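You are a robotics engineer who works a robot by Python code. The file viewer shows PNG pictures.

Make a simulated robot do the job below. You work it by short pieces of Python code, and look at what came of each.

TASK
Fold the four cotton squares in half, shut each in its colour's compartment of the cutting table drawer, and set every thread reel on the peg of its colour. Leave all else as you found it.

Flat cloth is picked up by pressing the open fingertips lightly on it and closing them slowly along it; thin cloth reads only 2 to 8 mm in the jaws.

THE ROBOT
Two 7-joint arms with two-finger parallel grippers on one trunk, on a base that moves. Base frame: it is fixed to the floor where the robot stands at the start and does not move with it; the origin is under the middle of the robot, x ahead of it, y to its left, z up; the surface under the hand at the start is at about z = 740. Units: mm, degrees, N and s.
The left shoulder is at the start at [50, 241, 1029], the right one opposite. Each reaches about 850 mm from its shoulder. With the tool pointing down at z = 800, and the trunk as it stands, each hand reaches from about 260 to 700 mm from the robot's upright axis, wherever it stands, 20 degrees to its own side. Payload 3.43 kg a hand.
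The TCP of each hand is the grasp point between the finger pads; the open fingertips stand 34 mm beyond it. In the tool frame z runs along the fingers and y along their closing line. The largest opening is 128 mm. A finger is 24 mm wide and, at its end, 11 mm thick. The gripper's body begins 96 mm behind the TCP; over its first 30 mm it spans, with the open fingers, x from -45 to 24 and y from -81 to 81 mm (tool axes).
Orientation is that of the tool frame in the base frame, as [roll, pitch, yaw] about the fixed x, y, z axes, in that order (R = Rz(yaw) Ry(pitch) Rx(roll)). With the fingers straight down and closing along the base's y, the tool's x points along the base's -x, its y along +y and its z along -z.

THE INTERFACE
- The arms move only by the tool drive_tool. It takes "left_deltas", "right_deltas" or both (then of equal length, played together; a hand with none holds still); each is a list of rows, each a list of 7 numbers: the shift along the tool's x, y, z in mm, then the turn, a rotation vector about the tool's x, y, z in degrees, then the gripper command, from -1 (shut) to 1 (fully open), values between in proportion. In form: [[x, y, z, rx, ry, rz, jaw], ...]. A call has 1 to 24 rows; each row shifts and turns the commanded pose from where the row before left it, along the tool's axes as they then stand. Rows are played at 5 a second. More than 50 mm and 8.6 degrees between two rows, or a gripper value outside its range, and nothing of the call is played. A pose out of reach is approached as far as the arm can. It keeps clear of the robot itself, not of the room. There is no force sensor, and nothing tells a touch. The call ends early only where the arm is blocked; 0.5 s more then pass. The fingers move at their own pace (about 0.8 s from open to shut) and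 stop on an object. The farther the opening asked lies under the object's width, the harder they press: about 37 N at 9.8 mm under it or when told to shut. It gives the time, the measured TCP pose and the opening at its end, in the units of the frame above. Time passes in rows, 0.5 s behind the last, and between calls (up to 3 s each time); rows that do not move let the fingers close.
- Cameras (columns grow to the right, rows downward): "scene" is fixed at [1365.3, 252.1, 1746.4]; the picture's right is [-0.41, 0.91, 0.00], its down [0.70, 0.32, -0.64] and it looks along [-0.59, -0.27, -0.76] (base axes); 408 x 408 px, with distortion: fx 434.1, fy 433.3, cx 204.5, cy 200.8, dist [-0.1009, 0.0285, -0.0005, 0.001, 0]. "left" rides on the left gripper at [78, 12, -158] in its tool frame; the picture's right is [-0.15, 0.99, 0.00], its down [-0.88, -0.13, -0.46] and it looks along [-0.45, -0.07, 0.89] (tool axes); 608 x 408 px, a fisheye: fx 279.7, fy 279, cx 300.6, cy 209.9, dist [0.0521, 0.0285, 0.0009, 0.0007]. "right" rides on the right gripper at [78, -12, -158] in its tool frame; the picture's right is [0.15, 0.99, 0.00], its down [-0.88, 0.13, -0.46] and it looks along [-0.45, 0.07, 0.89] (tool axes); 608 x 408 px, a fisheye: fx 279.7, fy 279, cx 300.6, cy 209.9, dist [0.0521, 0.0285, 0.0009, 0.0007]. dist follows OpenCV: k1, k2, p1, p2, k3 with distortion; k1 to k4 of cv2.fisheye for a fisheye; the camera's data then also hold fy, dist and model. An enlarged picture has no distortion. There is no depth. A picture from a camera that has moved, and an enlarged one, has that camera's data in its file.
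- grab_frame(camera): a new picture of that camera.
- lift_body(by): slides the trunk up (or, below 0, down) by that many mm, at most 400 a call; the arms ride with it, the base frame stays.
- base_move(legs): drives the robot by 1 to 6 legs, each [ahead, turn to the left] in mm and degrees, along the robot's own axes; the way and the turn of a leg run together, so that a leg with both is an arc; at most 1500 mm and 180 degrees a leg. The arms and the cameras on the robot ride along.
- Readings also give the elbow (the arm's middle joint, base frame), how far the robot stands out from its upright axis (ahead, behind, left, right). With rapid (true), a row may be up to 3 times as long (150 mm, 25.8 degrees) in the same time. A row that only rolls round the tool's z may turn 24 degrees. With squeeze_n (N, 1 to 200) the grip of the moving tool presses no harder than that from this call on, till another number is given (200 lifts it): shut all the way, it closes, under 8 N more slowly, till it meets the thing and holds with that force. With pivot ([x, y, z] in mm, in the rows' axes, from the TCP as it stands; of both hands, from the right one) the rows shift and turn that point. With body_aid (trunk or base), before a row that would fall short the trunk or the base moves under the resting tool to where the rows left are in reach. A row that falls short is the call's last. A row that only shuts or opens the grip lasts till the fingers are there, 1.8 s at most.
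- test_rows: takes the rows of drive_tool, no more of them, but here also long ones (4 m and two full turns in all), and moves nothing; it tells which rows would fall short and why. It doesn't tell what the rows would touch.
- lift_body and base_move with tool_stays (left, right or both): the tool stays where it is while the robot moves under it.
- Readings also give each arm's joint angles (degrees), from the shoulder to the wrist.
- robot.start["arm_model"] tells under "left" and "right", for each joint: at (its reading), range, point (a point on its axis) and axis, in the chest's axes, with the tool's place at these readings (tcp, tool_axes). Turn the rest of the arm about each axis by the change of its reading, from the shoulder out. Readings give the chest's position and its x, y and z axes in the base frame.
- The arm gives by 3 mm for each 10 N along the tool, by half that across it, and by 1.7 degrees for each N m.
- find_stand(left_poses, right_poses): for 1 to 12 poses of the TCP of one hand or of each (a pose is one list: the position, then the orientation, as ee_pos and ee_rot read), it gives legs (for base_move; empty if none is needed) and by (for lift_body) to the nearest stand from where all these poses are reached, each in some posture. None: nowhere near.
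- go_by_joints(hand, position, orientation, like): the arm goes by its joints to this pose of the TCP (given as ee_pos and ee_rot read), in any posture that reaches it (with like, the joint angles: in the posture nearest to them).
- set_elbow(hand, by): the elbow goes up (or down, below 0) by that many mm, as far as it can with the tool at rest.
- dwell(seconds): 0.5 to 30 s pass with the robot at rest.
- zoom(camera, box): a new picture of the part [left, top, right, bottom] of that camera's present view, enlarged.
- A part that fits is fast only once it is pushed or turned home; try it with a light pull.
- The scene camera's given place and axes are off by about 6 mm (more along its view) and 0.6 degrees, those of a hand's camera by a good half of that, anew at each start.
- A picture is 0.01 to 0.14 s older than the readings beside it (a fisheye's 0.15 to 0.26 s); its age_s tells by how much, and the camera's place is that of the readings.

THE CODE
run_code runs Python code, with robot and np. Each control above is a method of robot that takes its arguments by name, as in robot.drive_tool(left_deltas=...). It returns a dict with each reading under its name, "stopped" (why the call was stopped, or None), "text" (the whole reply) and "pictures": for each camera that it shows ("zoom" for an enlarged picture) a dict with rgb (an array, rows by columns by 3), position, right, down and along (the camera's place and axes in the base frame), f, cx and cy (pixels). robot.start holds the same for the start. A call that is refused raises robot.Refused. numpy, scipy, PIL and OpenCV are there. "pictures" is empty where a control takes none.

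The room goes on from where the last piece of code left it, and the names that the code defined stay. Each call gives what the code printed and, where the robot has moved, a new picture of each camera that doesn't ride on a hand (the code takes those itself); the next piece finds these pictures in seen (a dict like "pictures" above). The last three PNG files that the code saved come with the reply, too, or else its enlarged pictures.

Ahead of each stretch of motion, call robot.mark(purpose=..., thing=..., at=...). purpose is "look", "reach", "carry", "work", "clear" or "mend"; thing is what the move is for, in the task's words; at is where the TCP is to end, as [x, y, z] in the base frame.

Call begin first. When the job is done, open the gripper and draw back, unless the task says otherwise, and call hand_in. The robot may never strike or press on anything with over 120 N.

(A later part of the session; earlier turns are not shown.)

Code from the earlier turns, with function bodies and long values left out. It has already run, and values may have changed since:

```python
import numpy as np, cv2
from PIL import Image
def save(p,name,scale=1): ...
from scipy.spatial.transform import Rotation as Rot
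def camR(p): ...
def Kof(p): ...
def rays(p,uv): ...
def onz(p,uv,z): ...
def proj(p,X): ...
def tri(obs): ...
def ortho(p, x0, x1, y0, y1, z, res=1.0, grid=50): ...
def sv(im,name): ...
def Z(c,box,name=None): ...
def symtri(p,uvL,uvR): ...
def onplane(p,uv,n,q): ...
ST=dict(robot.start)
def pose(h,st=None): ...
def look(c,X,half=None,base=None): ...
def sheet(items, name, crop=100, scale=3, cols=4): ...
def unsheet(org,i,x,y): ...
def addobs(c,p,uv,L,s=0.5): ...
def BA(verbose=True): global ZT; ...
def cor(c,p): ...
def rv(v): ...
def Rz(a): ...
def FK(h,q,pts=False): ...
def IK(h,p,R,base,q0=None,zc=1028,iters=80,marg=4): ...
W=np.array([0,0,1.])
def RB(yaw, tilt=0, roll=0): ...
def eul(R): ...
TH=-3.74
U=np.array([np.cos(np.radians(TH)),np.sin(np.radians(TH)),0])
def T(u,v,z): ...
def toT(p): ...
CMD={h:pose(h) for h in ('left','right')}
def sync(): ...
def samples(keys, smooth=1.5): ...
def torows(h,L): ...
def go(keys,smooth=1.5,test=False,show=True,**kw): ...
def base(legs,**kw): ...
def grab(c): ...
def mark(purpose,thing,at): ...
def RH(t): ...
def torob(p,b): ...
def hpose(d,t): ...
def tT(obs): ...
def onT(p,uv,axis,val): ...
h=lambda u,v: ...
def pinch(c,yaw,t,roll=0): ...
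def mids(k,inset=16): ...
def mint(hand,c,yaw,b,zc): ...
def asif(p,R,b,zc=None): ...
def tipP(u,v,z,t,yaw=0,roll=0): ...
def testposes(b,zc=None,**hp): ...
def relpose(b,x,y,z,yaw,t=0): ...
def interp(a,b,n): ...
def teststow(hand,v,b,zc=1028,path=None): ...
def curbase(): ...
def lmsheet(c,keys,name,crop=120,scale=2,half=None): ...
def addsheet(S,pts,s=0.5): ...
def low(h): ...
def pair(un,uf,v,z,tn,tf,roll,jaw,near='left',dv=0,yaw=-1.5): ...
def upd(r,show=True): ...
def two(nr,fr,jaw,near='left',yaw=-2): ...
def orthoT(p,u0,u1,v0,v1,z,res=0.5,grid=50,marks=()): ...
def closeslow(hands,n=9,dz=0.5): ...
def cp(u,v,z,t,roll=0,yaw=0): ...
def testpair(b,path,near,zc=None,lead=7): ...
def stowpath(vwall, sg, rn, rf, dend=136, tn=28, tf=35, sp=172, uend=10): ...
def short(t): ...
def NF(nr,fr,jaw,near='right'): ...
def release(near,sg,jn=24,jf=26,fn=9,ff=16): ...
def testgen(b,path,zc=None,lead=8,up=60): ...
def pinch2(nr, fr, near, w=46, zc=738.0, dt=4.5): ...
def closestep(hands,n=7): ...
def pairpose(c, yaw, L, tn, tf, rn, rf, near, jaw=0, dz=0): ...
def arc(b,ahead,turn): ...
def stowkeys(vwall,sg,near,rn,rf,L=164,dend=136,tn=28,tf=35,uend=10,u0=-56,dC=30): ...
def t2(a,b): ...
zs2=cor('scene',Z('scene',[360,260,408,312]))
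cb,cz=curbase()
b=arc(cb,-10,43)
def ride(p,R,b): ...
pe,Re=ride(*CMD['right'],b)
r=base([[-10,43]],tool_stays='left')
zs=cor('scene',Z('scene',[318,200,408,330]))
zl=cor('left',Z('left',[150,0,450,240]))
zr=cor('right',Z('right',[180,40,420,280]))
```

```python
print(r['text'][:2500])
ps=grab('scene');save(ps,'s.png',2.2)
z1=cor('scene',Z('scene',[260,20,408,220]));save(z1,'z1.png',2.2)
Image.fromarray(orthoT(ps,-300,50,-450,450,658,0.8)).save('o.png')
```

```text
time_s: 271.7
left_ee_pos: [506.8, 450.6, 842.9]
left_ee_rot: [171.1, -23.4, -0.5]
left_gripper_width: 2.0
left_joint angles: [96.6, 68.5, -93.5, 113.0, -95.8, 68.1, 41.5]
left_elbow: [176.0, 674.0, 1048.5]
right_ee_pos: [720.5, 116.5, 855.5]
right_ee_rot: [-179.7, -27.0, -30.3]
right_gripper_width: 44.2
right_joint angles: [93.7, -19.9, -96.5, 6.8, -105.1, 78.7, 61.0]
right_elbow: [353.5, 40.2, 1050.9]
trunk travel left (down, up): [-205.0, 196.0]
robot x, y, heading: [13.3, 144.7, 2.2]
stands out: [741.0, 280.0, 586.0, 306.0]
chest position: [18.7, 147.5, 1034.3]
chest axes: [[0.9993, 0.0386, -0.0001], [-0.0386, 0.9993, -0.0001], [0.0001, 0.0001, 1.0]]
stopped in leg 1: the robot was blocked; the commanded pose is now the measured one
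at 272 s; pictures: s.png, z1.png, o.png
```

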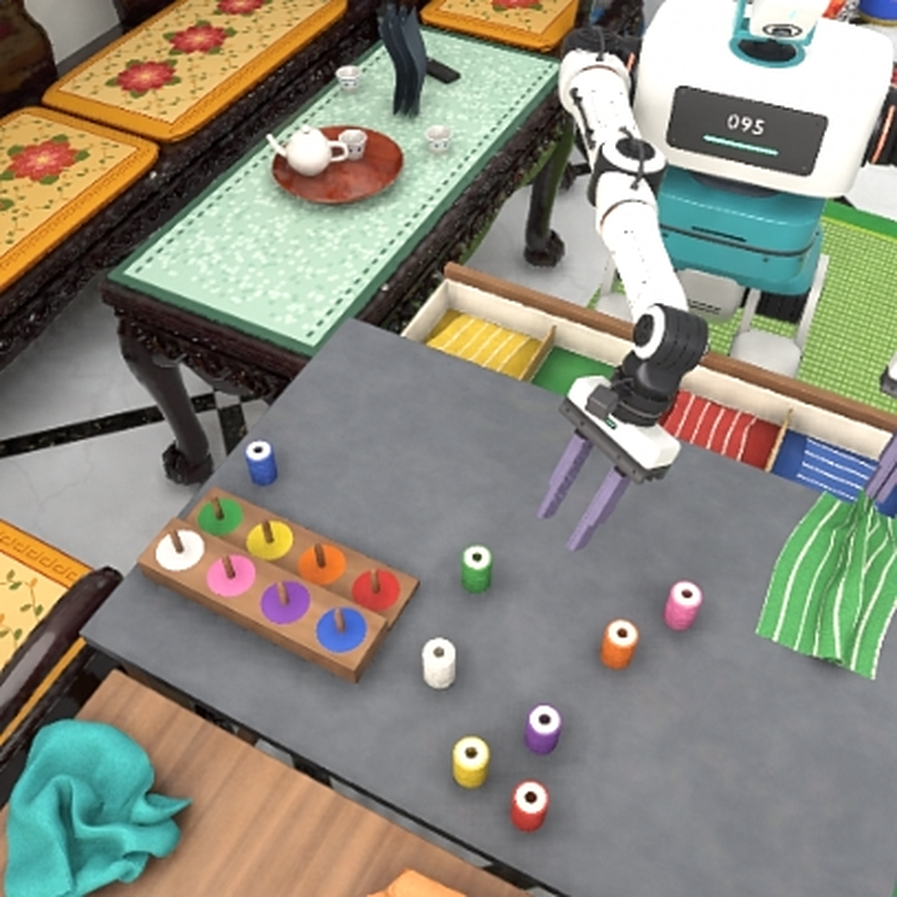

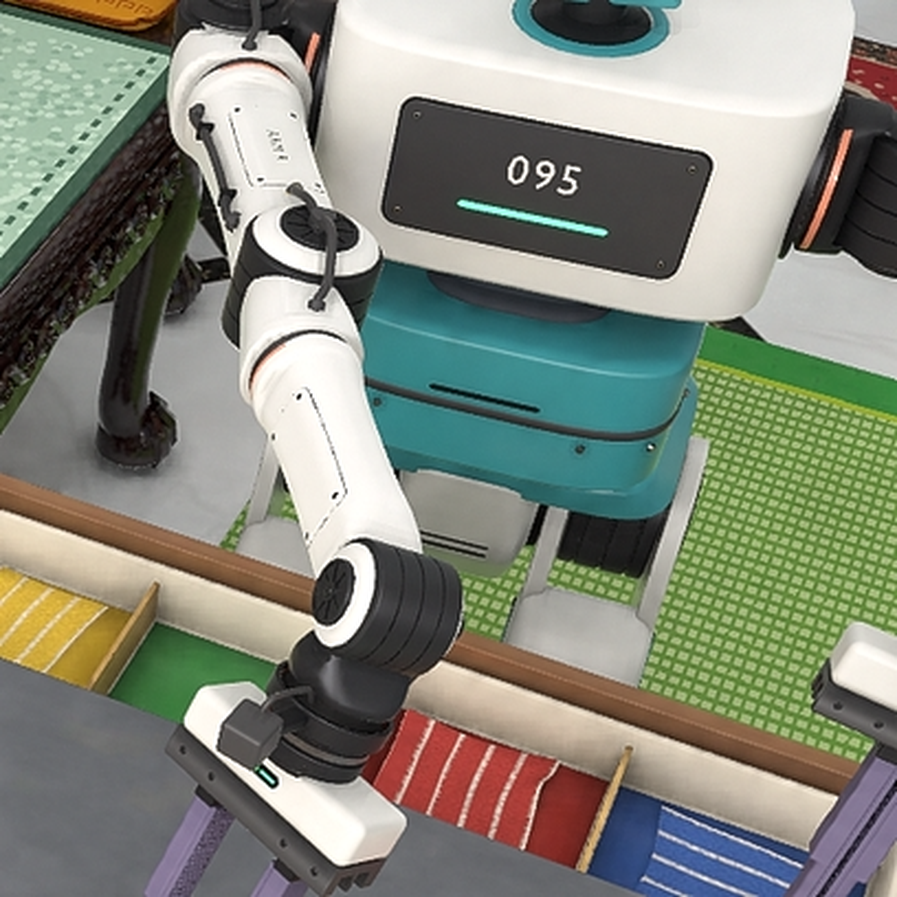

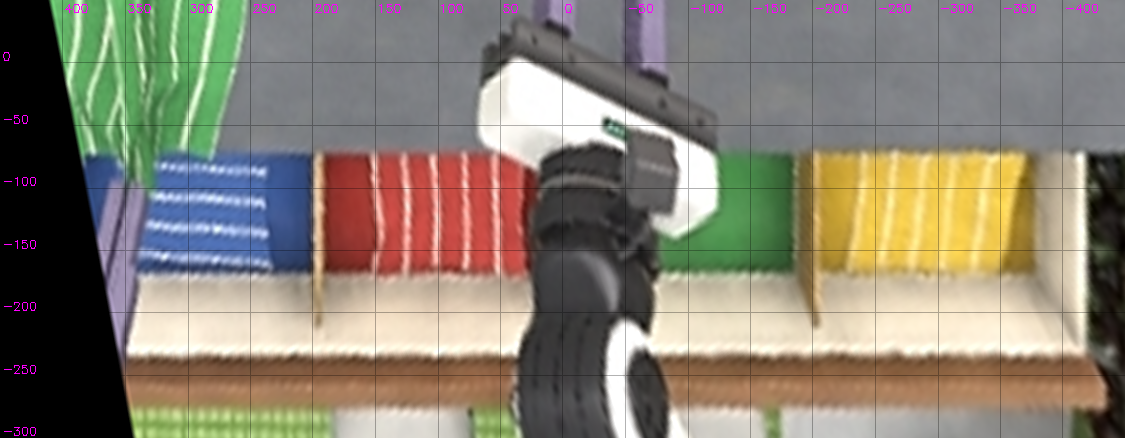

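```python
cb,cz=curbase();b=arc(cb,-6,27);print(cb,b)
tgt=cp(172,298,822,25,11,0)
pa=asif(*tgt,b)
print(testgen(b,[dict(left=CMD['left'],right=cp(172,298,824,25,11,0)),dict(left=CMD['left'],right=tgt)]))
K=[dict(right=(*pa,56),v=100)]
go(K,test=True)
mark('reach','green cotton square',tgt[0])
r=go(K)
r=base([[-6,27]],tool_stays='left')
zs=cor('scene',Z('scene',[318,200,408,330]));save(zs,'zs.png',1.6)
zl=cor('left',Z('left',[150,0,450,240]));save(zl,'zl.png',1.2)
zr=cor('right',Z('right',[180,40,420,280]));save(zr,'zr.png',1.4)
```

```text
[ 18.7 147.5   2.2] [ 13.  145.9  29.2]
right : row 1 (row 1: the arm is stretched
4 rows; every row is in reach
t 273.6 stopped None base [13.2, 144.7, 2.2] chest [17.5, 146.1, 1033.1]
  left [506.9, 449.5, 843.3] T [ 25.9 326.9 843.3] [171.1, -23.4, -0.5] w 2.0 q [97.0, 68.0, -94.0, 113.0, -96.0, 68.0, 42.0]
  right [699.8, 89.9, 857.8] T [241.9 -19.4 857.8] [-168.0, -24.5, -35.8] w 58.8 q [96.0, 9.0, -95.0, 57.0, -106.0, 76.0, 86.0]
  rows 4 err {'right': array([-0.7, -0.6,  0.8])}
t 278.1 stopped None base [9.4, 142.1, 28.7] chest [12.0, 144.4, 1032.8]
  left [508.8, 447.2, 842.7] T [ 28.  324.7 842.7] [171.4, -23.5, -0.9] w 2.0 q [94.0, 23.0, -92.0, 81.0, -90.0, 66.0, 27.0]
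  right [647.3, 401.0, 857.1] T [169.2 287.6 857.1] [-168.1, -24.5, -9.1] w 55.8 q [96.0, 9.0, -95.0, 57.0, -106.0, 76.0, 86.0]
at 278 s; pictures: scene, zs.png, zl.png, zr.png
```

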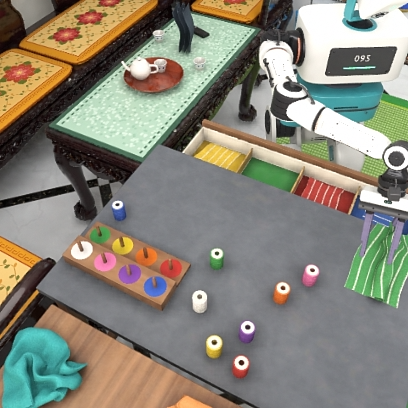

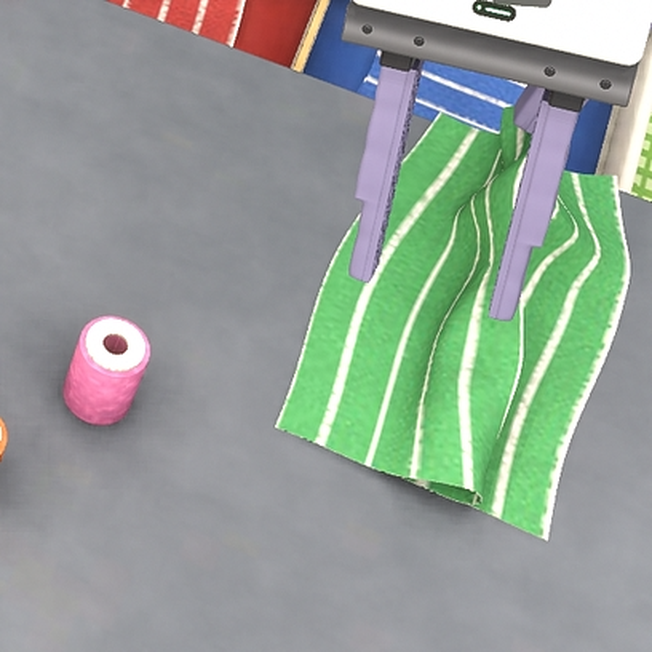

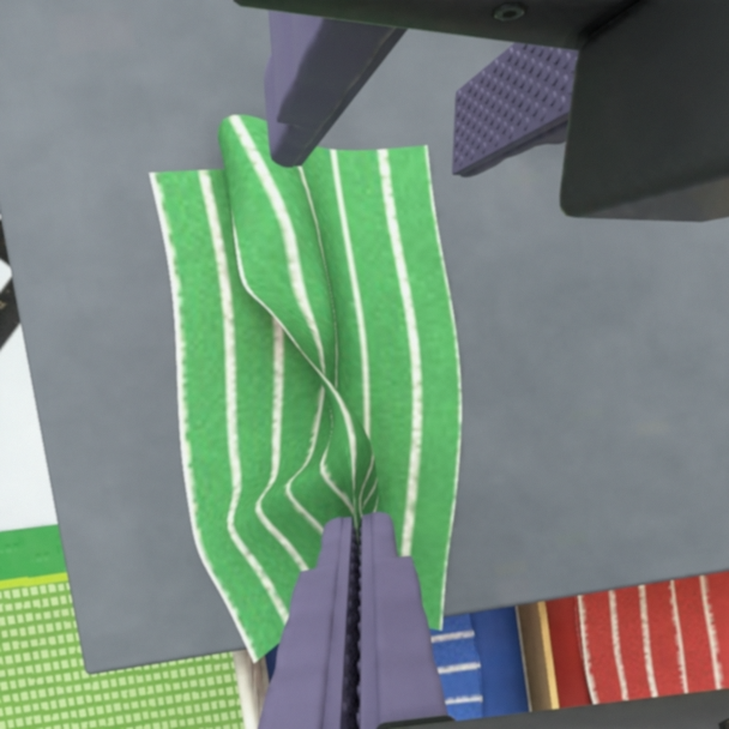

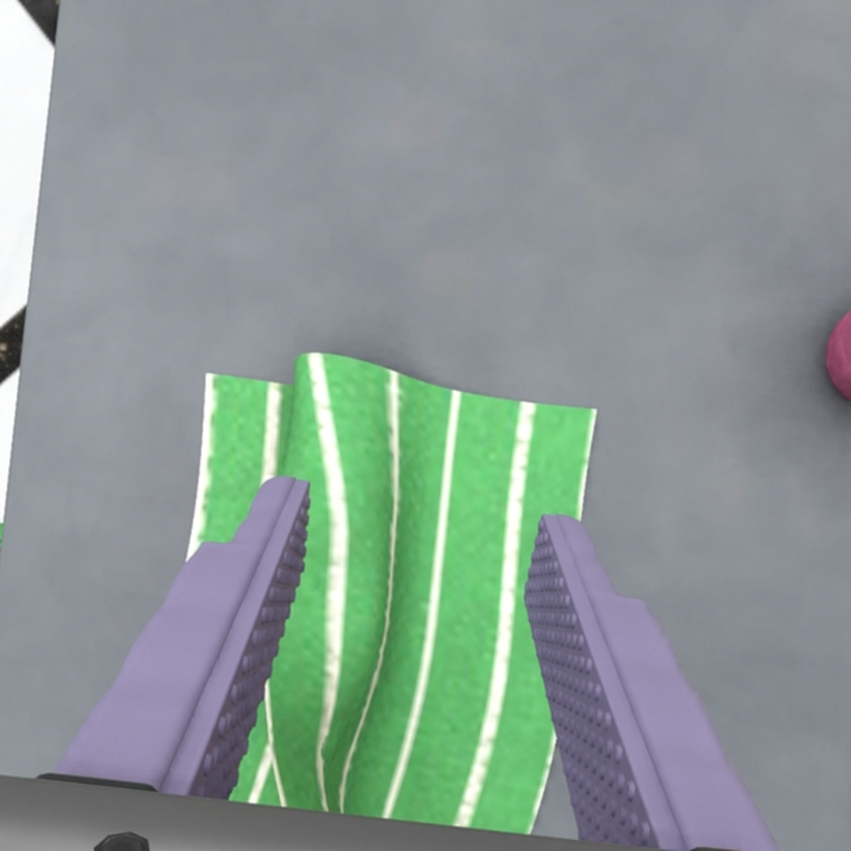

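```python
def dens(c,n=200):
    c=np.array(c,float);s=np.r_[0,np.cumsum(np.linalg.norm(np.diff(c,axis=0),axis=1))];t=np.linspace(0,s[-1],n)
    return np.stack([np.interp(t,s,c[:,0]),np.interp(t,s,c[:,1])],1)
def curve3(pa,ca,pb,cb_,zr_=(738,815)):
    B=dens(cb_);out=[]
    for uv in ca:
        zs_=np.arange(zr_[0],zr_[1],0.5);X=np.array([onz(pa,[uv],z)[0] for z in zs_]);q=proj(pb,X)
        d=np.linalg.norm(q[:,None]-B[None],axis=2).min(1);i=d.argmin();out.append([*toT(X[i]),d[i]])
    return np.array(out).round(1)
s4r=np.array([(315,354),(327,440),(338,520),(336,600),(330,690),(322,745)])/1.4
s4l=np.array([(234,116),(260,168),(285,220),(296,280),(308,325),(322,370)])/1.2
s4s=np.array([(468,485),(464,420),(467,370),(476,310),(486,270)])/1.6
s3r=np.array([(394,373),(395,460),(392,560),(383,640),(362,720),(343,790)])/1.4
s3l=np.array([(301,168),(315,215),(326,270),(334,330),(337,380)])/1.2
s3s=np.array([(415,475),(423,420),(430,370),(448,315),(470,270)])/1.6
print('s4 r-l',curve3(zr,s4r,zl,s4l),'\ns4 r-s',curve3(zr,s4r,zs,s4s))
print('s3 r-l',curve3(zr,s3r,zl,s3l),'\ns3 r-s',curve3(zr,s3r,zs,s3s))
s5l=np.array([(232,215),(238,255),(245,288),(275,318),(305,355),(335,392),(352,440),(356,500)])/1.2
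s5s=np.array([(497,440),(510,405),(519,370),(522,335),(520,310)])/1.6
s5r=np.array([(267,682),(272,740),(284,800)])/1.4
print('s5 l-s',curve3(zl,s5l,zs,s5s),'\ns5 r-l',curve3(zr,s5r,zl,s5l))
for px in [(232,215),(238,255),(245,288),(224,170),(220,130)]:
    print(px,[onT(zl,[np.array(px)/1.2],2,z)[0].round(0) for z in (755,770,785)])
print(toT(zr['position']),onT(zr,np.array([(208,373),(596,409)])/1.4,2,740))
```

```text
s4 r-l [[242.8 343.8 766.    2.2]
 [214.5 334.6 772.5   0.4]
 [189.6 327.4 774.5   0.3]
 [164.4 326.  769.5   0.1]
 [136.1 323.  775.5   0.3]
 [120.1 321.6 783.5   0.3]] 
s4 r-s [[241.3 342.  772.    0.1]
 [214.8 335.1 770.5   0.1]
 [189.3 326.3 779.    2.3]
 [163.6 331.9 744.    1.7]
 [132.6 328.7 750.    0. ]
 [117.5 324.5 770.5   0.1]]
s3 r-l [[246.2 322.5 738.   20.3]
 [212.5 314.4 759.5   0.3]
 [179.6 311.4 758.5   0.2]
 [152.7 311.4 756.5   0. ]
 [126.2 313.8 763.5   0.2]
 [109.6 311.7 792.   10.2]] 
s3 r-s [[230.5 310.3 801.    0.1]
 [207.6 308.4 792.5   1.2]
 [179.8 312.2 753.5   2.9]
 [151.4 314.5 738.    2.8]
 [122.6 317.6 742.5   0.1]
 [ 96.7 321.5 741.5   1. ]]
s5 l-s [[181.4 348.5 793.5   0. ]
 [170.3 349.2 785.5   0.1]
 [159.  348.8 781.    0.1]
 [143.4 338.  784.5   7.5]
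 [131.5 327.5 772.   23.8]
 [117.2 315.8 760.5  41.4]
 [ 98.1 309.5 741.5  52.8]
 [ 67.8 311.8 738.   61.7]] 
s5 r-l [[138.5 337.8 794.5   0.3]
 [123.7 331.3 804.5   0.5]
 [109.1 324.2 810.5   0.3]]
(232, 215) [array([207., 351., 755.]), array([197., 350., 770.]), array([187., 349., 785.])]
(238, 255) [array([188., 351., 755.]), array([179., 350., 770.]), array([171., 349., 785.])]
(245, 288) [array([173., 351., 755.]), array([165., 350., 770.]), array([157., 349., 785.])]
(224, 170) [array([228., 352., 755.]), array([217., 351., 770.]), array([205., 350., 785.])]
(220, 130) [array([246., 351., 755.]), array([234., 350., 770.]), array([222., 349., 785.])]
[ 172.   264.6 1035.4] [[239.2 390.2 740. ]
 [240.1 250.7 740. ]]
at 278 s; pictures: none, as the robot has not moved
```

```python
pl_,Rl_=CMD['left']
K=[dict(left=(pl_-U*19-W*3,Rl_,0),right=(*cp(183,330,792,25,11,0),66),v=50)]
go(K,test=True)
mark('reach','green cotton square',K[0]['right'][0])
r=go(K)
zs=cor('scene',Z('scene',[318,200,408,330]));save(zs,'zs.png',1.6)
zl=cor('left',Z('left',[150,0,450,240]));save(zl,'zl.png',1.2)
zr=cor('right',Z('right',[180,40,420,280]));save(zr,'zr.png',1.4)
```

```text
7 rows; every row is in reach
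t 280.9 stopped None base [9.4, 142.1, 28.7] chest [11.9, 144.3, 1032.8]
  left [490.1, 448.7, 839.9] T [  9.2 325.  839.9] [171.3, -23.5, -0.9] w 2.0 q [94.0, 27.0, -92.0, 87.0, -91.0, 66.0, 30.0]
  right [660.0, 434.3, 828.5] T [179.7 321.7 828.5] [-168.1, -24.7, -8.8] w 65.8 q [92.0, -1.0, -95.0, 40.0, -106.0, 72.0, 79.0]
  rows 7 err {'left': array([0.3, 0.3, 0.2]), 'right': array([ 0.5, -1.5,  1.5])}
at 281 s; pictures: scene, zs.png, zl.png, zr.png
```

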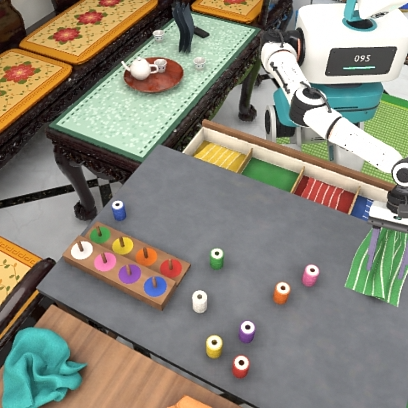

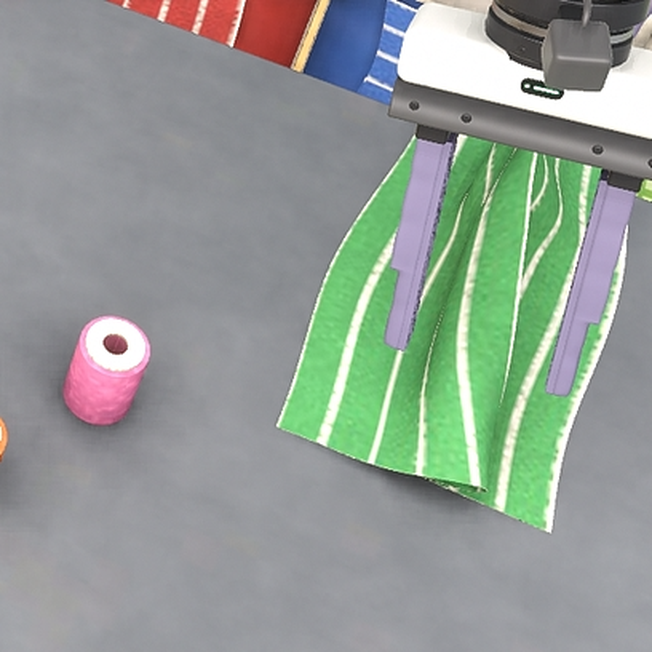

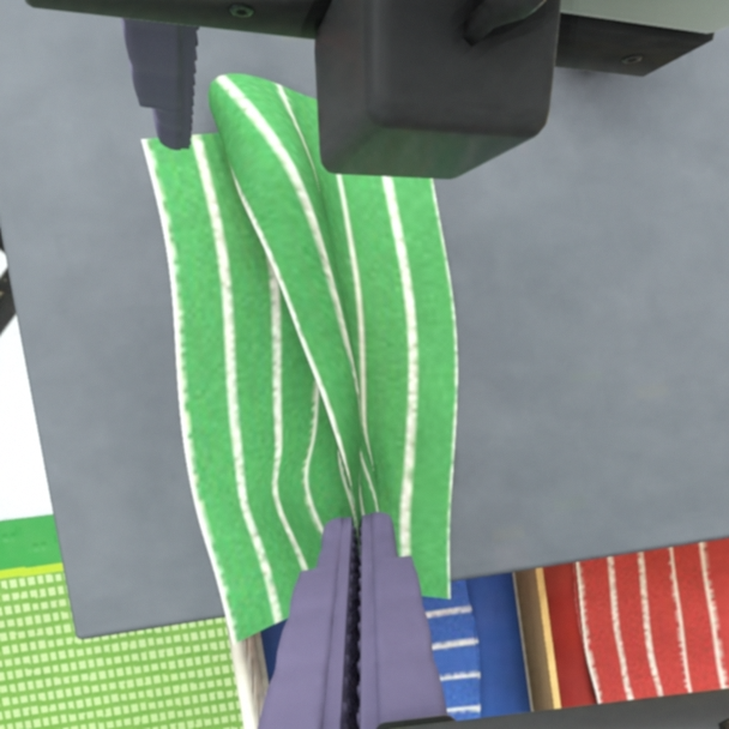

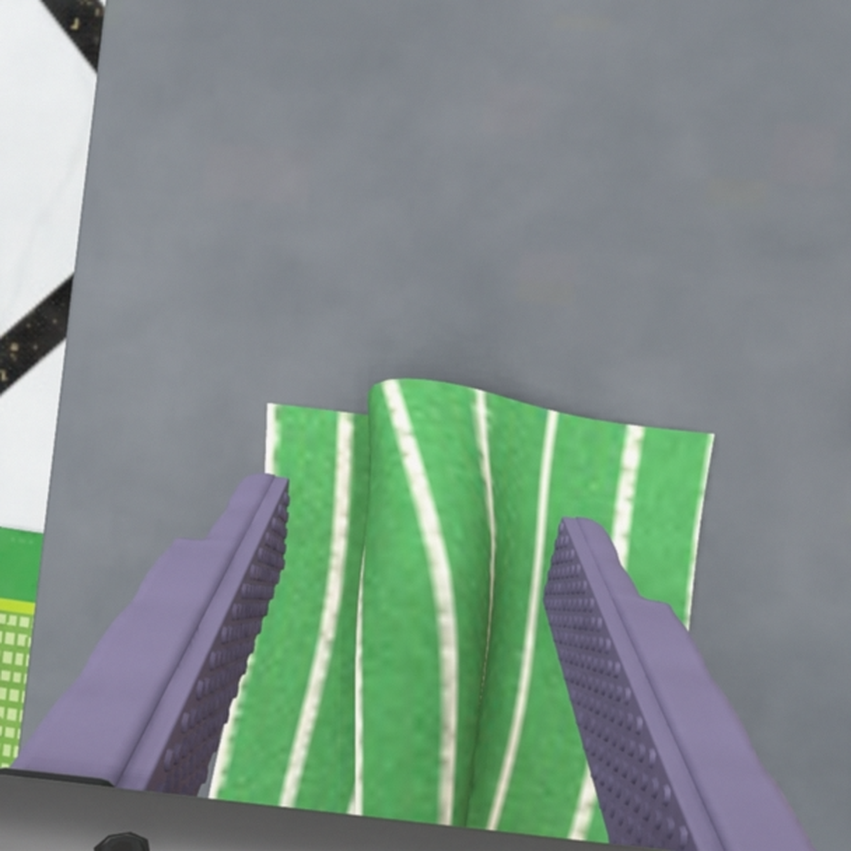

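```python
s4r=np.array([(390,380),(412,465),(436,545),(447,620),(449,700),(447,820)])/1.4
s4l=np.array([(222,77),(250,112),(283,158),(305,210),(322,270),(340,340)])/1.2
s5r=np.array([(363,550),(361,610),(359,700),(358,810)])/1.4
s5l=np.array([(231,168),(245,205),(268,255),(292,320),(320,390),(345,470)])/1.2
s3r=np.array([(480,391),(488,470),(492,560),(488,640)])/1.4
s3l=np.array([(280,85),(298,125),(318,175),(330,220)])/1.2
s2r=np.array([(553,411),(541,540),(528,660),(510,760)])/1.4
s2l=np.array([(340,176),(348,230),(357,300),(362,380)])/1.2
for n,a,b_ in [('s5',s5r,s5l),('s4',s4r,s4l),('s3',s3r,s3l),('s2',s2r,s2l)]: print(n,curve3(zr,a,zl,b_))
print(onT(zr,np.array([(266,404),(714,434)])/1.4,2,740))
def tips(h):
    p,R=pose(h);w=ST[h+'_gripper_width'];return np.array([toT(p+R@[sx*11.5,sy*w/2,34]) for sy in(-1,1) for sx in(-1,1)]).round(1)
print(tips('right'))
```

```text
s5 [[191.7 346.4 769.5   0.3]
 [174.9 343.5 776.    0.4]
 [151.9 338.4 788.5   0.4]
 [125.4 333.4 797.    0.2]]
s4 [[242.4 346.8 760.5   2.5]
 [217.  335.3 771.    0.4]
 [195.4 325.2 775.    0.2]
 [175.3 319.4 775.5   0.3]
 [153.6 316.  775.    0.2]
 [120.6 312.2 775.    0.1]]
s3 [[243.8 320.8 752.5   2.2]
 [219.6 314.8 760.    0.2]
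 [193.6 309.9 766.    0.3]
 [171.2 307.8 770.    0.1]]
s2 [[243.4 298.6 738.   57.7]
 [202.4 296.9 745.5   0.2]
 [165.  295.9 738.5   0.6]
 [132.7 297.3 738.    1.1]]
[[235.6 390.4 740. ]
 [241.1 249.5 740. ]]
[[183.8 360.7 799.6]
 [204.6 358.9 809.2]
 [183.7 296.1 787.3]
 [204.6 294.2 796.9]]
at 281 s; pictures: none, as the robot has not moved
```

```python
def ltip(v,z,w,u=183,t=25,roll=11):
    s,c=np.sin(np.radians(roll)),np.cos(np.radians(roll));return (*cp(u,v-w/2*c,z-w/2*s,t,roll,0),w)
K=[dict(right=ltip(357,757,64),v=60),dict(right=ltip(345,758,54),v=30,t=0.4),dict(right=ltip(333,767,44),v=30,t=0.5),dict(right=ltip(322,775,32),v=30,t=0.5)]
go(K,test=True)
mark('work','green cotton square',K[-1]['right'][0])
r=go(K)
zs=cor('scene',Z('scene',[318,200,408,330]));save(zs,'zs.png',1.6)
zl=cor('left',Z('left',[150,0,450,240]));save(zl,'zl.png',1.2)
zr=cor('right',Z('right',[220,100,380,260]));save(zr,'zr.png',1.4)
print(tips('right'))
```

```text
12 rows; every row is in reach
t 283.9 stopped None base [9.4, 142.1, 28.7] chest [11.9, 144.4, 1032.8]
  left [490.0, 448.8, 839.9] T [  9.1 325.1 839.9] [171.3, -23.5, -0.9] w 2.0 q [94.0, 27.0, -92.0, 87.0, -91.0, 66.0, 30.0]
  right [657.7, 411.6, 807.6] T [178.9 298.9 807.6] [-168.1, -24.8, -8.8] w 36.6 q [91.0, 6.0, -96.0, 51.0, -108.0, 71.0, 84.0]
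  rows 12 err {'right': array([-0.2, -0.6,  0.6])}
[[183.  323.6 776. ]
 [203.8 321.7 785.6]
 [183.  287.6 769.1]
 [203.8 285.8 778.8]]
at 284 s; pictures: scene, zs.png, zl.png, zr.png
```

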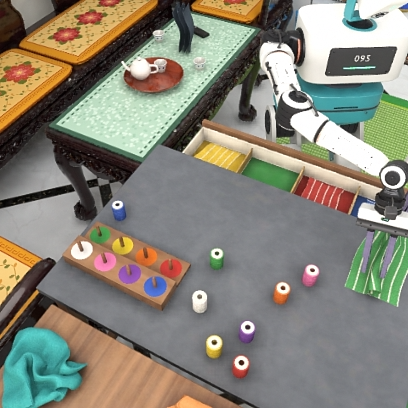

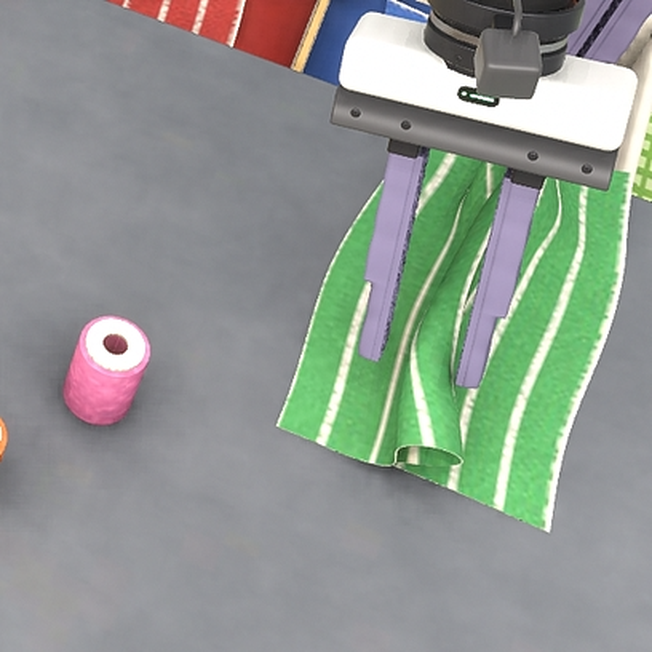

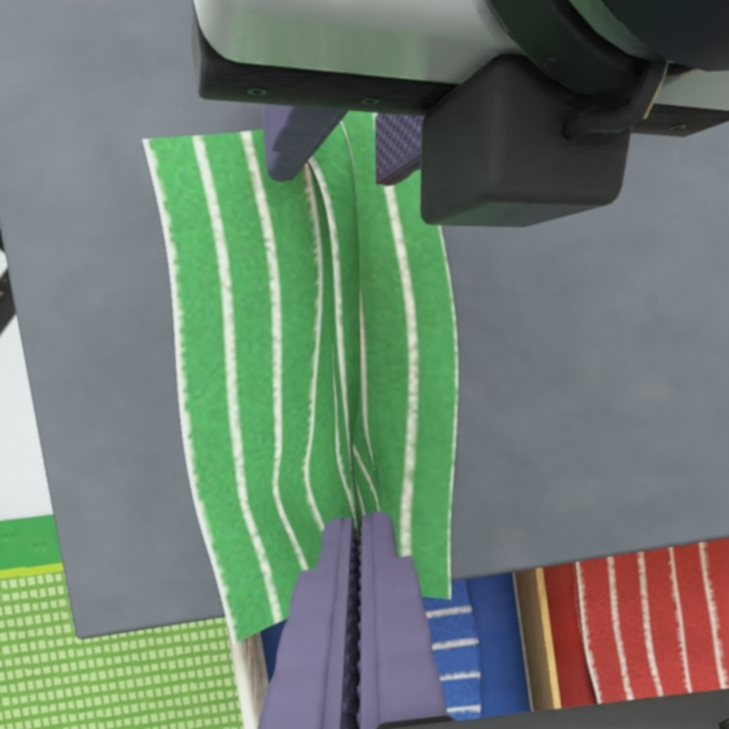

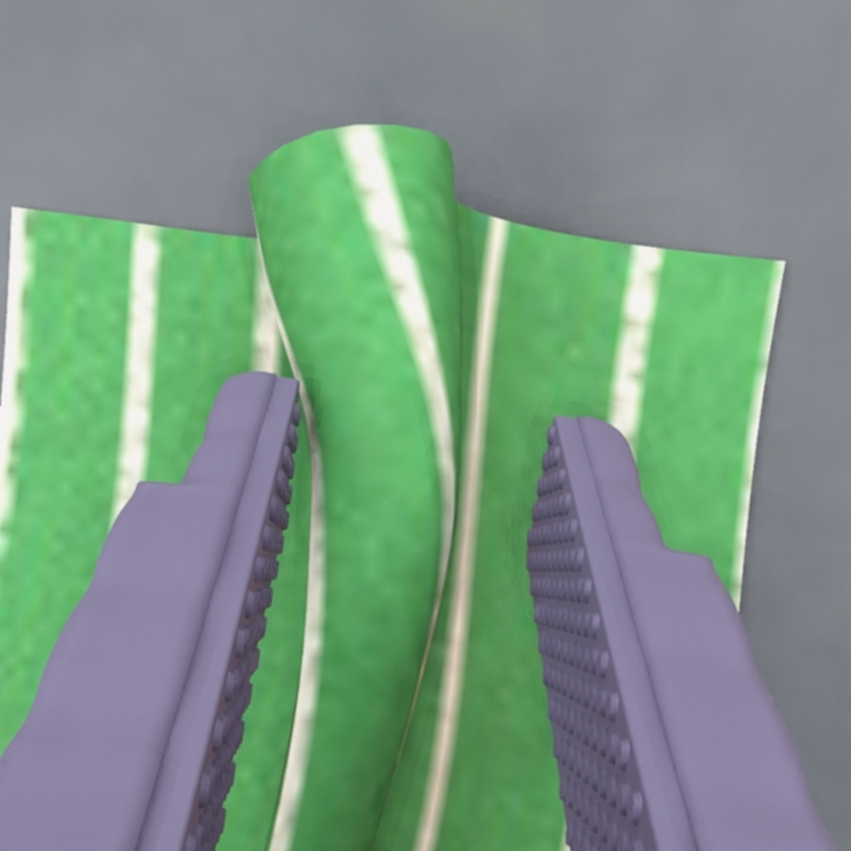

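```python
K=[dict(right=ltip(301,772,32),v=35)]
r=go(K)
zs=cor('scene',Z('scene',[340,230,408,312]));save(zs,'zs.png',1.6)
zl=cor('left',Z('left',[210,20,390,200]));save(zl,'zl.png',1.2)
zr=cor('right',Z('right',[220,100,380,260]));save(zr,'zr.png',1.4)
print(tips('right'))
```

```text
t 285.5 stopped None base [9.4, 142.1, 28.7] chest [11.9, 144.4, 1032.8]
  left [490.0, 448.8, 839.9] T [  9.1 325.1 839.9] [171.3, -23.5, -0.9] w 2.0 q [94.0, 27.0, -92.0, 87.0, -91.0, 66.0, 30.0]
  right [657.0, 390.6, 805.2] T [179.6 277.9 805.2] [-168.1, -24.8, -8.8] w 31.5 q [92.0, 11.0, -97.0, 58.0, -109.0, 71.0, 87.0]
  rows 5 err {'right': array([ 0.5, -0.6,  1.2])}
[[183.7 300.  773.1]
 [204.5 298.2 782.8]
 [183.7 269.1 767.2]
 [204.5 267.3 776.9]]
at 286 s; pictures: scene, zs.png, zl.png, zr.png
```

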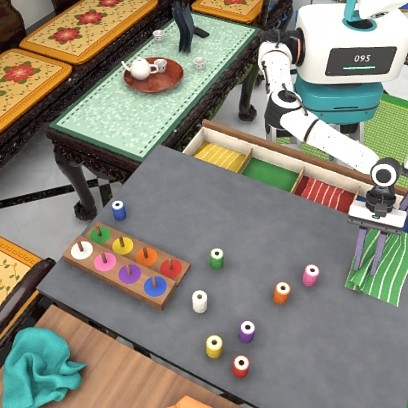

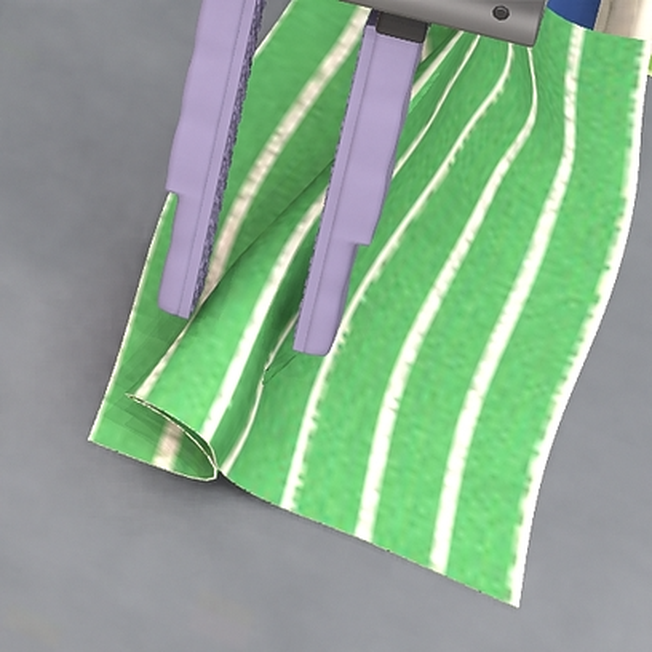

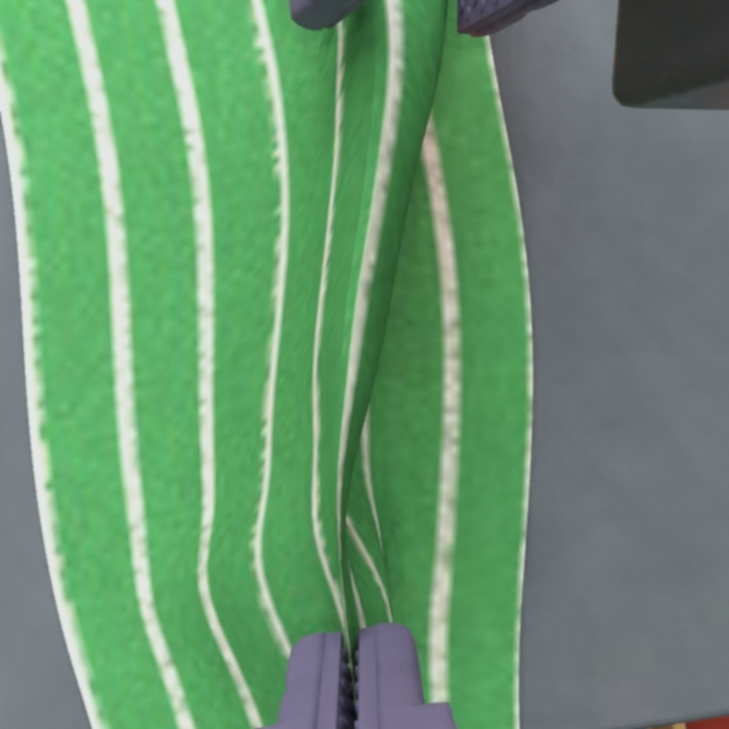

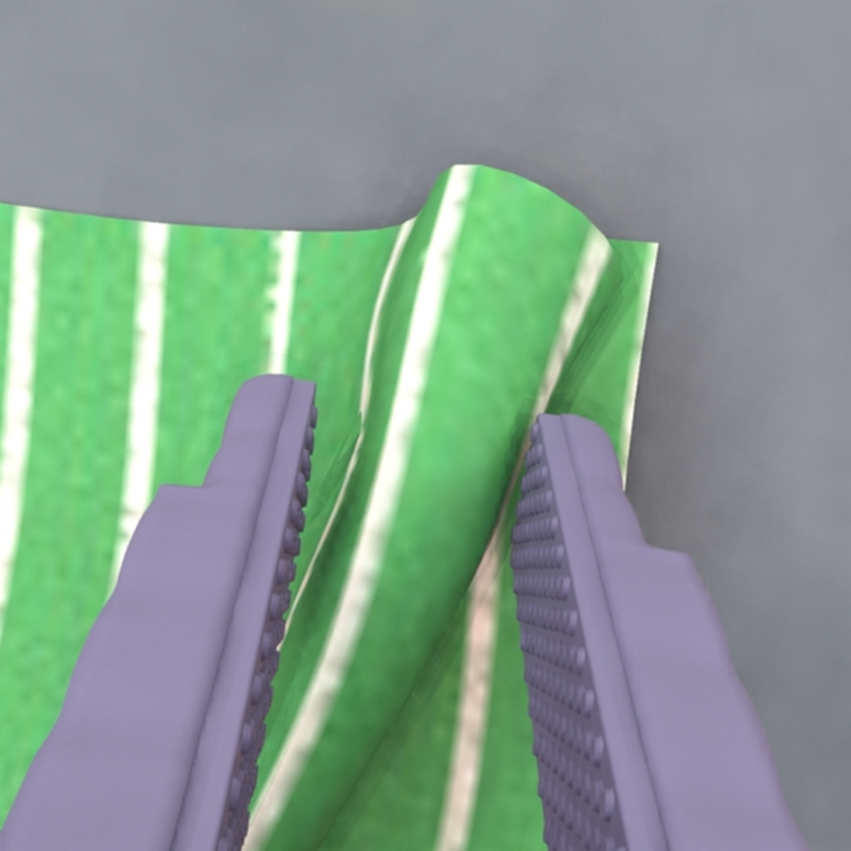

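```python
s5r=np.array([(463,166),(430,300),(398,440),(365,570),(320,700),(262,820)])/1.4
s5s=np.array([(210,428),(240,360),(270,280),(300,228),(322,205)])/1.6
s5l=np.array([(395,2),(392,100),(378,210),(358,330),(345,440),(342,520)])/1.2
s6r=np.array([(410,220),(375,330),(360,430),(330,520),(290,620)])/1.4
s6s=np.array([(222,470),(250,420),(264,380),(280,345),(297,318)])/1.6
s6l=np.array([(341,25),(336,150),(322,290),(315,400),(318,520)])/1.2
s4r=np.array([(601,237),(570,320),(540,400),(505,510)])/1.4
s4s=np.array([(134,396),(160,365),(185,330)])/1.6
print('s5 r-s',curve3(zr,s5r,zs,s5s),'\ns5 r-l',curve3(zr,s5r,zl,s5l))
print('s6 r-s',curve3(zr,s6r,zs,s6s),'\ns6 r-l',curve3(zr,s6r,zl,s6l))
print('s4',curve3(zr,s4r,zs,s4s))
for a,b_ in [((463,166),(210,428)),((601,237),(134,396)),((410,220),(222,470))]:
    X,e=tri([(zr,np.array(a)/1.4),(zs,np.array(b_)/1.6)]);print(toT(X).round(1),e.round(1))
```

```text
s5 r-s [[240.6 281.8 773.    5.2]
 [223.  286.5 756.5   0.2]
 [199.3 288.  761.5   0.1]
 [178.2 287.4 780.    0.2]
 [158.7 290.7 784.5   0.1]
 [138.  299.  775.    6.2]] 
s5 r-l [[250.4 286.6 738.  126.5]
 [226.4 289.3 738.   64.3]
 [199.3 288.  761.   31.9]
 [178.3 286.4 786.    7.2]
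 [159.9 288.7 795.    0.6]
 [144.4 292.2 805.5   0.2]]
s6 r-s [[237.5 292.9 748.5   3. ]
 [219.  297.2 744.5   0.2]
 [202.1 298.7 738.    1.1]
 [185.2 299.2 751.5   0.3]
 [167.3 304.5 748.5   4.4]] 
s6 r-l [[240.  294.7 738.  103.2]
 [220.  298.4 738.   47.1]
 [201.1 296.5 749.5  15.3]
 [185.  295.6 770.    1. ]
 [169.1 298.5 776.    0.3]]
s4 [[234.1 260.  765.    0.1]
 [221.5 263.2 761.    0.1]
 [208.7 266.3 759.    0.1]
 [190.8 270.3 749.    1.3]]
[240.5 283.  773.4] [1.3 1.3]
[234.2 260.  764.5] [0. 0.]
[237.5 293.6 748.7] [0.7 0.7]
at 286 s; pictures: none, as the robot has not moved
```

```python
K=[dict(right=(*cp(181,281,768,25,11,-2),42),v=30,t=0.4),dict(right=(*cp(180,282,756,25,11,-3),42),v=35)]
mark('reach','green cotton square',K[-1]['right'][0])
r=go(K)
zr0=cor('right',Z('right',[220,100,380,260]));save(zr0,'zr0.png',1.2)
closestep(['right'],6)
zs=cor('scene',Z('scene',[340,230,408,312]));save(zs,'zs.png',1.6)
zr=cor('right',Z('right',[220,100,380,260]));save(zr,'zr.png',1.2)
```

```text
t 287.2 stopped None base [9.4, 142.1, 28.7] chest [11.9, 144.4, 1032.8]
  left [490.1, 448.7, 839.9] T [  9.2 325.  839.9] [171.3, -23.5, -0.9] w 2.0 q [94.0, 27.0, -92.0, 87.0, -91.0, 66.0, 30.0]
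  right [652.2, 388.3, 791.8] T [174.9 275.3 791.8] [-167.8, -24.9, -11.7] w 44.6 q [91.0, 11.0, -98.0, 59.0, -111.0, 72.0, 91.0]
  rows 6 err {'right': array([-0.8, -0.1,  0.8])}
t 289.8 stopped None base [9.4, 142.1, 28.7] chest [11.9, 144.4, 1032.8]
  left [490.2, 448.6, 839.8] T [  9.3 324.9 839.8] [171.3, -23.5, -0.9] w 2.0 q [94.0, 27.0, -92.0, 87.0, -91.0, 66.0, 30.0]
  right [652.6, 387.5, 792.2] T [175.4 274.5 792.2] [-167.8, -24.7, -11.7] w 2.1 q [91.0, 11.0, -98.0, 59.0, -111.0, 71.0, 91.0]
at 290 s; pictures: scene, zr0.png, zs.png, zr.png
```

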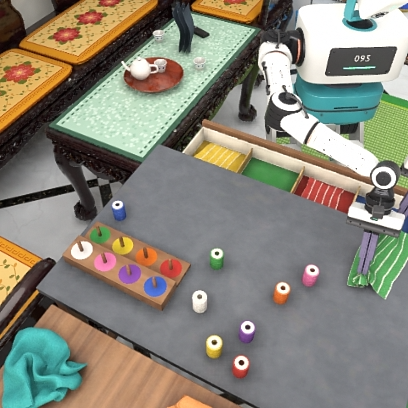

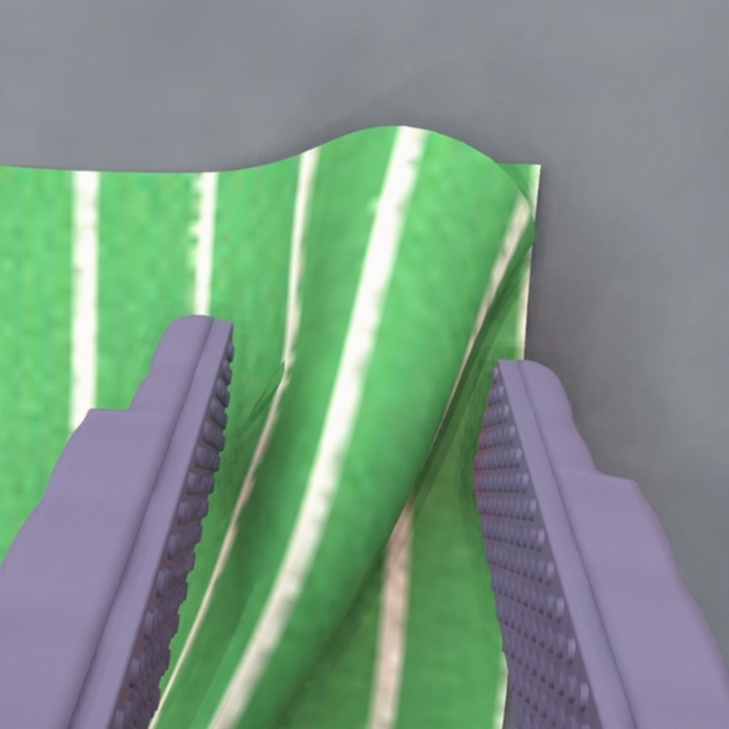

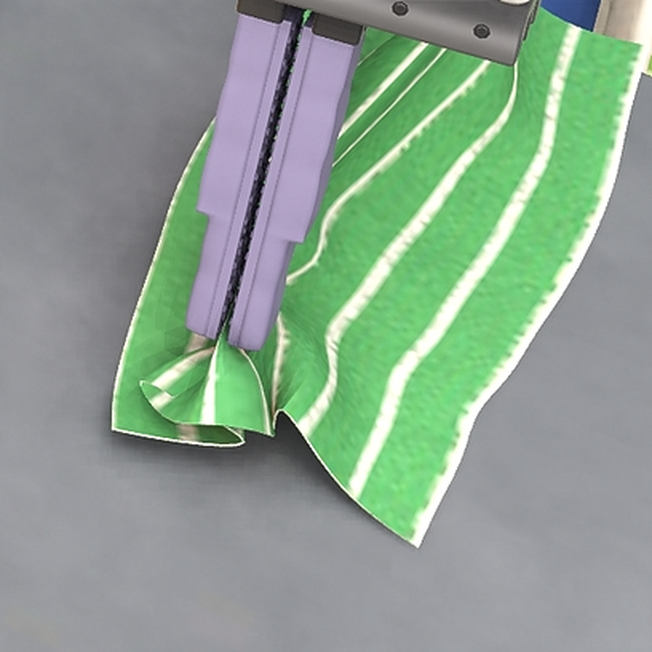

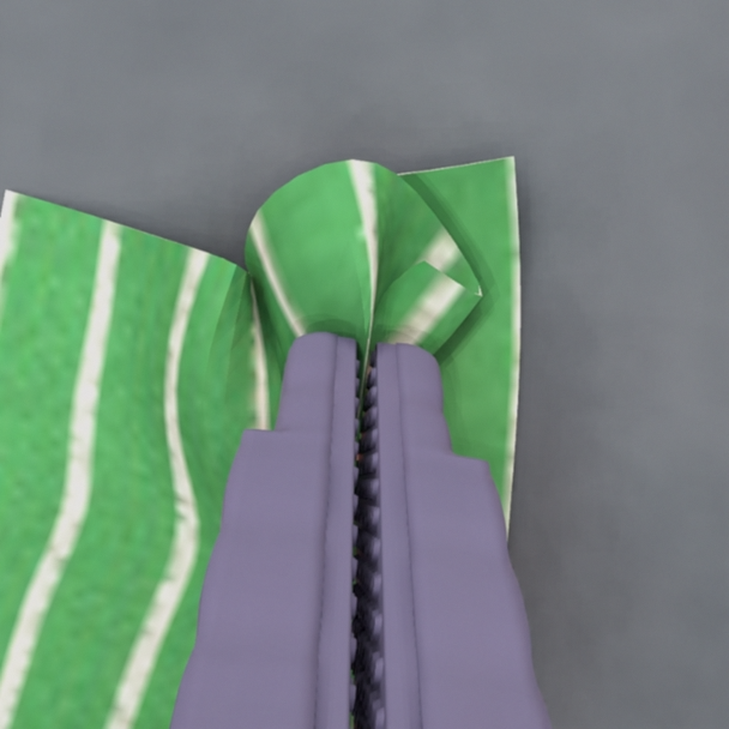

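```python
def cpt(h):
    p,R=CMD[h];return p+R@[-11.5,0,34]
print(toT(cpt('left')),toT(cpt('right')),np.linalg.norm(cpt('left')-cpt('right')))
SK=stowkeys(-192,1,'left',-11,12,L=172,uend=13,tn=26,tf=38,u0=-70,dC=42,dend=138)
cb,cz=curbase()
res=[]
for ah,tu in [(-150,-20),(-150,-10),(-150,0),(-120,-10),(-120,0),(-180,-10),(-180,0),(-200,-20),(-200,0),(-100,-20)]:
    b=arc(cb,ah,tu);t=testgen(b,SK,up=80);print(ah,tu,b.round(0),t)
```

```text
[ 12.1 319.8 804.3] [180. 282. 756.] 178.75661278769277
-150 -20 [-129.   96.    9.] left : row 8, 9, 10, 11, 12 (row 8: the arm would meet the robot's body
-150 -10 [-125.   84.   19.] left : row 8, 9, 10, 11, 12, 13, 14 (row 8: the arm would meet the robot's body
-150 0 [-120.   72.   29.] left : row 7, 8, 9, 10, 11, 12, 13, 14, 15 (row 7: the arm would meet the robot's body
-120 -10 [-98.  96.  19.] left : row 8, 9, 10, 11, 12, 13, 14, 15, 16, 17, 18, 19 (row 8: the arm would meet the robot's body
-120 0 [-93.  87.  29.] left : row 7, 8, 9, 10, 11, 12, 13, 14, 15, 16 (row 7: the arm would meet the robot's body
-180 -10 [-153.   72.   19.] left : row 8, 9, 10, 11, 12, 13 (row 8: the arm would meet the robot's body
-180 0 [-146.   58.   29.] left : row 8, 9, 10, 11, 12, 13, 14 (row 8: the arm would meet the robot's body
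-200 -20 [-176.   80.    9.] left : row 9, 10, 11, 12 (row 9: the arm would meet the robot's body
-200 0 [-163.   48.   29.] left : row 8, 9, 10, 11, 12, 13, 14 (row 8: the arm would meet the robot's body
-100 -20 [-82. 112.   9.] left : row 8, 9, 10, 11, 12, 13 (row 8: the arm would meet the robot's body
at 290 s; pictures: scene
```

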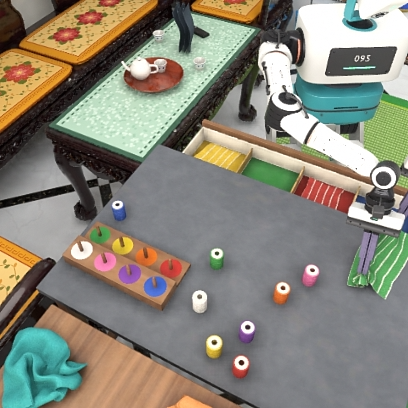

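```python
import time
t0=time.time()
def rows_bad(t):
    return t.replace('(row','').replace('the arm would meet','meet')[:75]
for b in [(-130,40,0),(-130,0,5),(-130,-30,10),(-160,0,10),(-160,40,0),(-130,90,-10),(-130,60,-10),(-100,60,-10),(-160,70,-5),(-180,40,5),(-100,0,0),(-130,110,-15)]:
    print(b,rows_bad(testgen(b,SK,up=80)))
print(time.time()-t0)
```

```text
(-130, 40, 0) ok
(-130, 0, 5) ok
(-130, -30, 10) ok
(-160, 0, 10) ok
(-160, 40, 0) ok
(-130, 90, -10) ok
(-130, 60, -10) ok
(-100, 60, -10) ok
(-160, 70, -5) ok
(-180, 40, 5) ok
(-100, 0, 0) ok
(-130, 110, -15) ok
3.4340872764587402
at 290 s; pictures: scene
```

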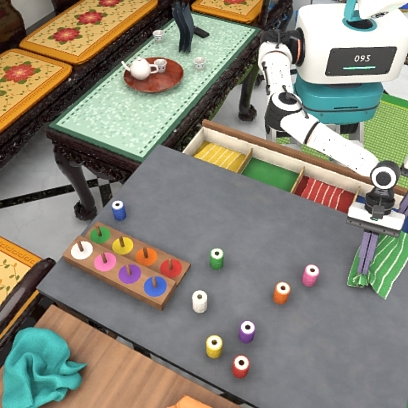

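```python
cb,cz=curbase();b=arc(cb,-150,-42);print(b,testgen(b,SK,up=80))
mid=(cpt('left')+cpt('right'))/2
k1=pairpose([*mid[:2],835],TH-11,174,23,25,-8,11,'left',dz=20)
k0={h:(*asif(*SK[0][h][:2],b),0) for h in('left','right')}
cs=(k0['left'][0]+k0['left'][1]@[-11.5,0,34]+k0['right'][0]+k0['right'][1]@[-11.5,0,34])/2
yaw0=TH+cb[2]-b[2];print(toT(cs),yaw0)
k2=pairpose([*(mid[:2]*0.8+cs[:2]*0.2),872],TH-4,172,22,26,-8,10,'left')
k3=pairpose([*(mid[:2]*0.4+cs[:2]*0.6),870],(TH-4+yaw0)/2,172,22,26,-8,9,'left')
K=[dict(**k1,v=80),dict(**k2,v=100),dict(**k3,v=120,w=25),dict(**k0,v=120,w=25)]
go(K,test=True)
```

```text
[-133.4  124.4  -13.2] ok
[ 22.1 119.2 861. ] 38.260000000000005
18 rows; every row is in reach
at 290 s; pictures: scene
```

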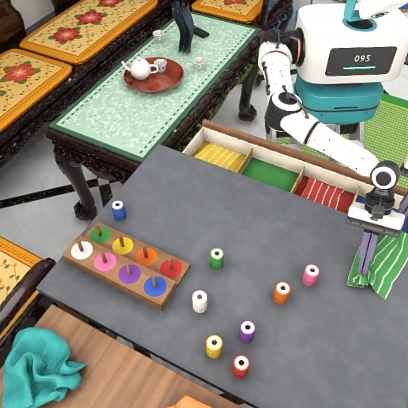

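```python
mark('work','green cotton square',k0['right'][0])
r=go(K)
zs=cor('scene',Z('scene',[270,160,400,290]));save(zs,'zs.png',1.8)
zl=cor('left',Z('left',[170,20,430,280]));save(zl,'zl.png',1.2)
zr=cor('right',Z('right',[200,80,400,280]));save(zr,'zr.png',1.2)
```

```text
t 294.0 stopped None base [9.4, 142.1, 28.7] chest [11.7, 145.5, 1033.0]
  left [417.5, 189.6, 896.9] T [-46.3  61.7 896.9] [172.8, -21.8, 41.1] w 2.0 q [112.0, -13.0, -92.0, 90.0, -91.0, 85.0, 114.0]
  right [554.5, 289.6, 896.3] T [ 83.9 170.4 896.3] [-171.9, -27.0, 34.8] w 2.1 q [100.0, 42.0, -90.0, 105.0, -99.0, 73.0, 57.0]
  rows 18 err {'left': array([-0.3, -1.6, -0.7]), 'right': array([-1.2,  0.5,  1.1])}
at 295 s; pictures: scene, zs.png, zl.png, zr.png
```

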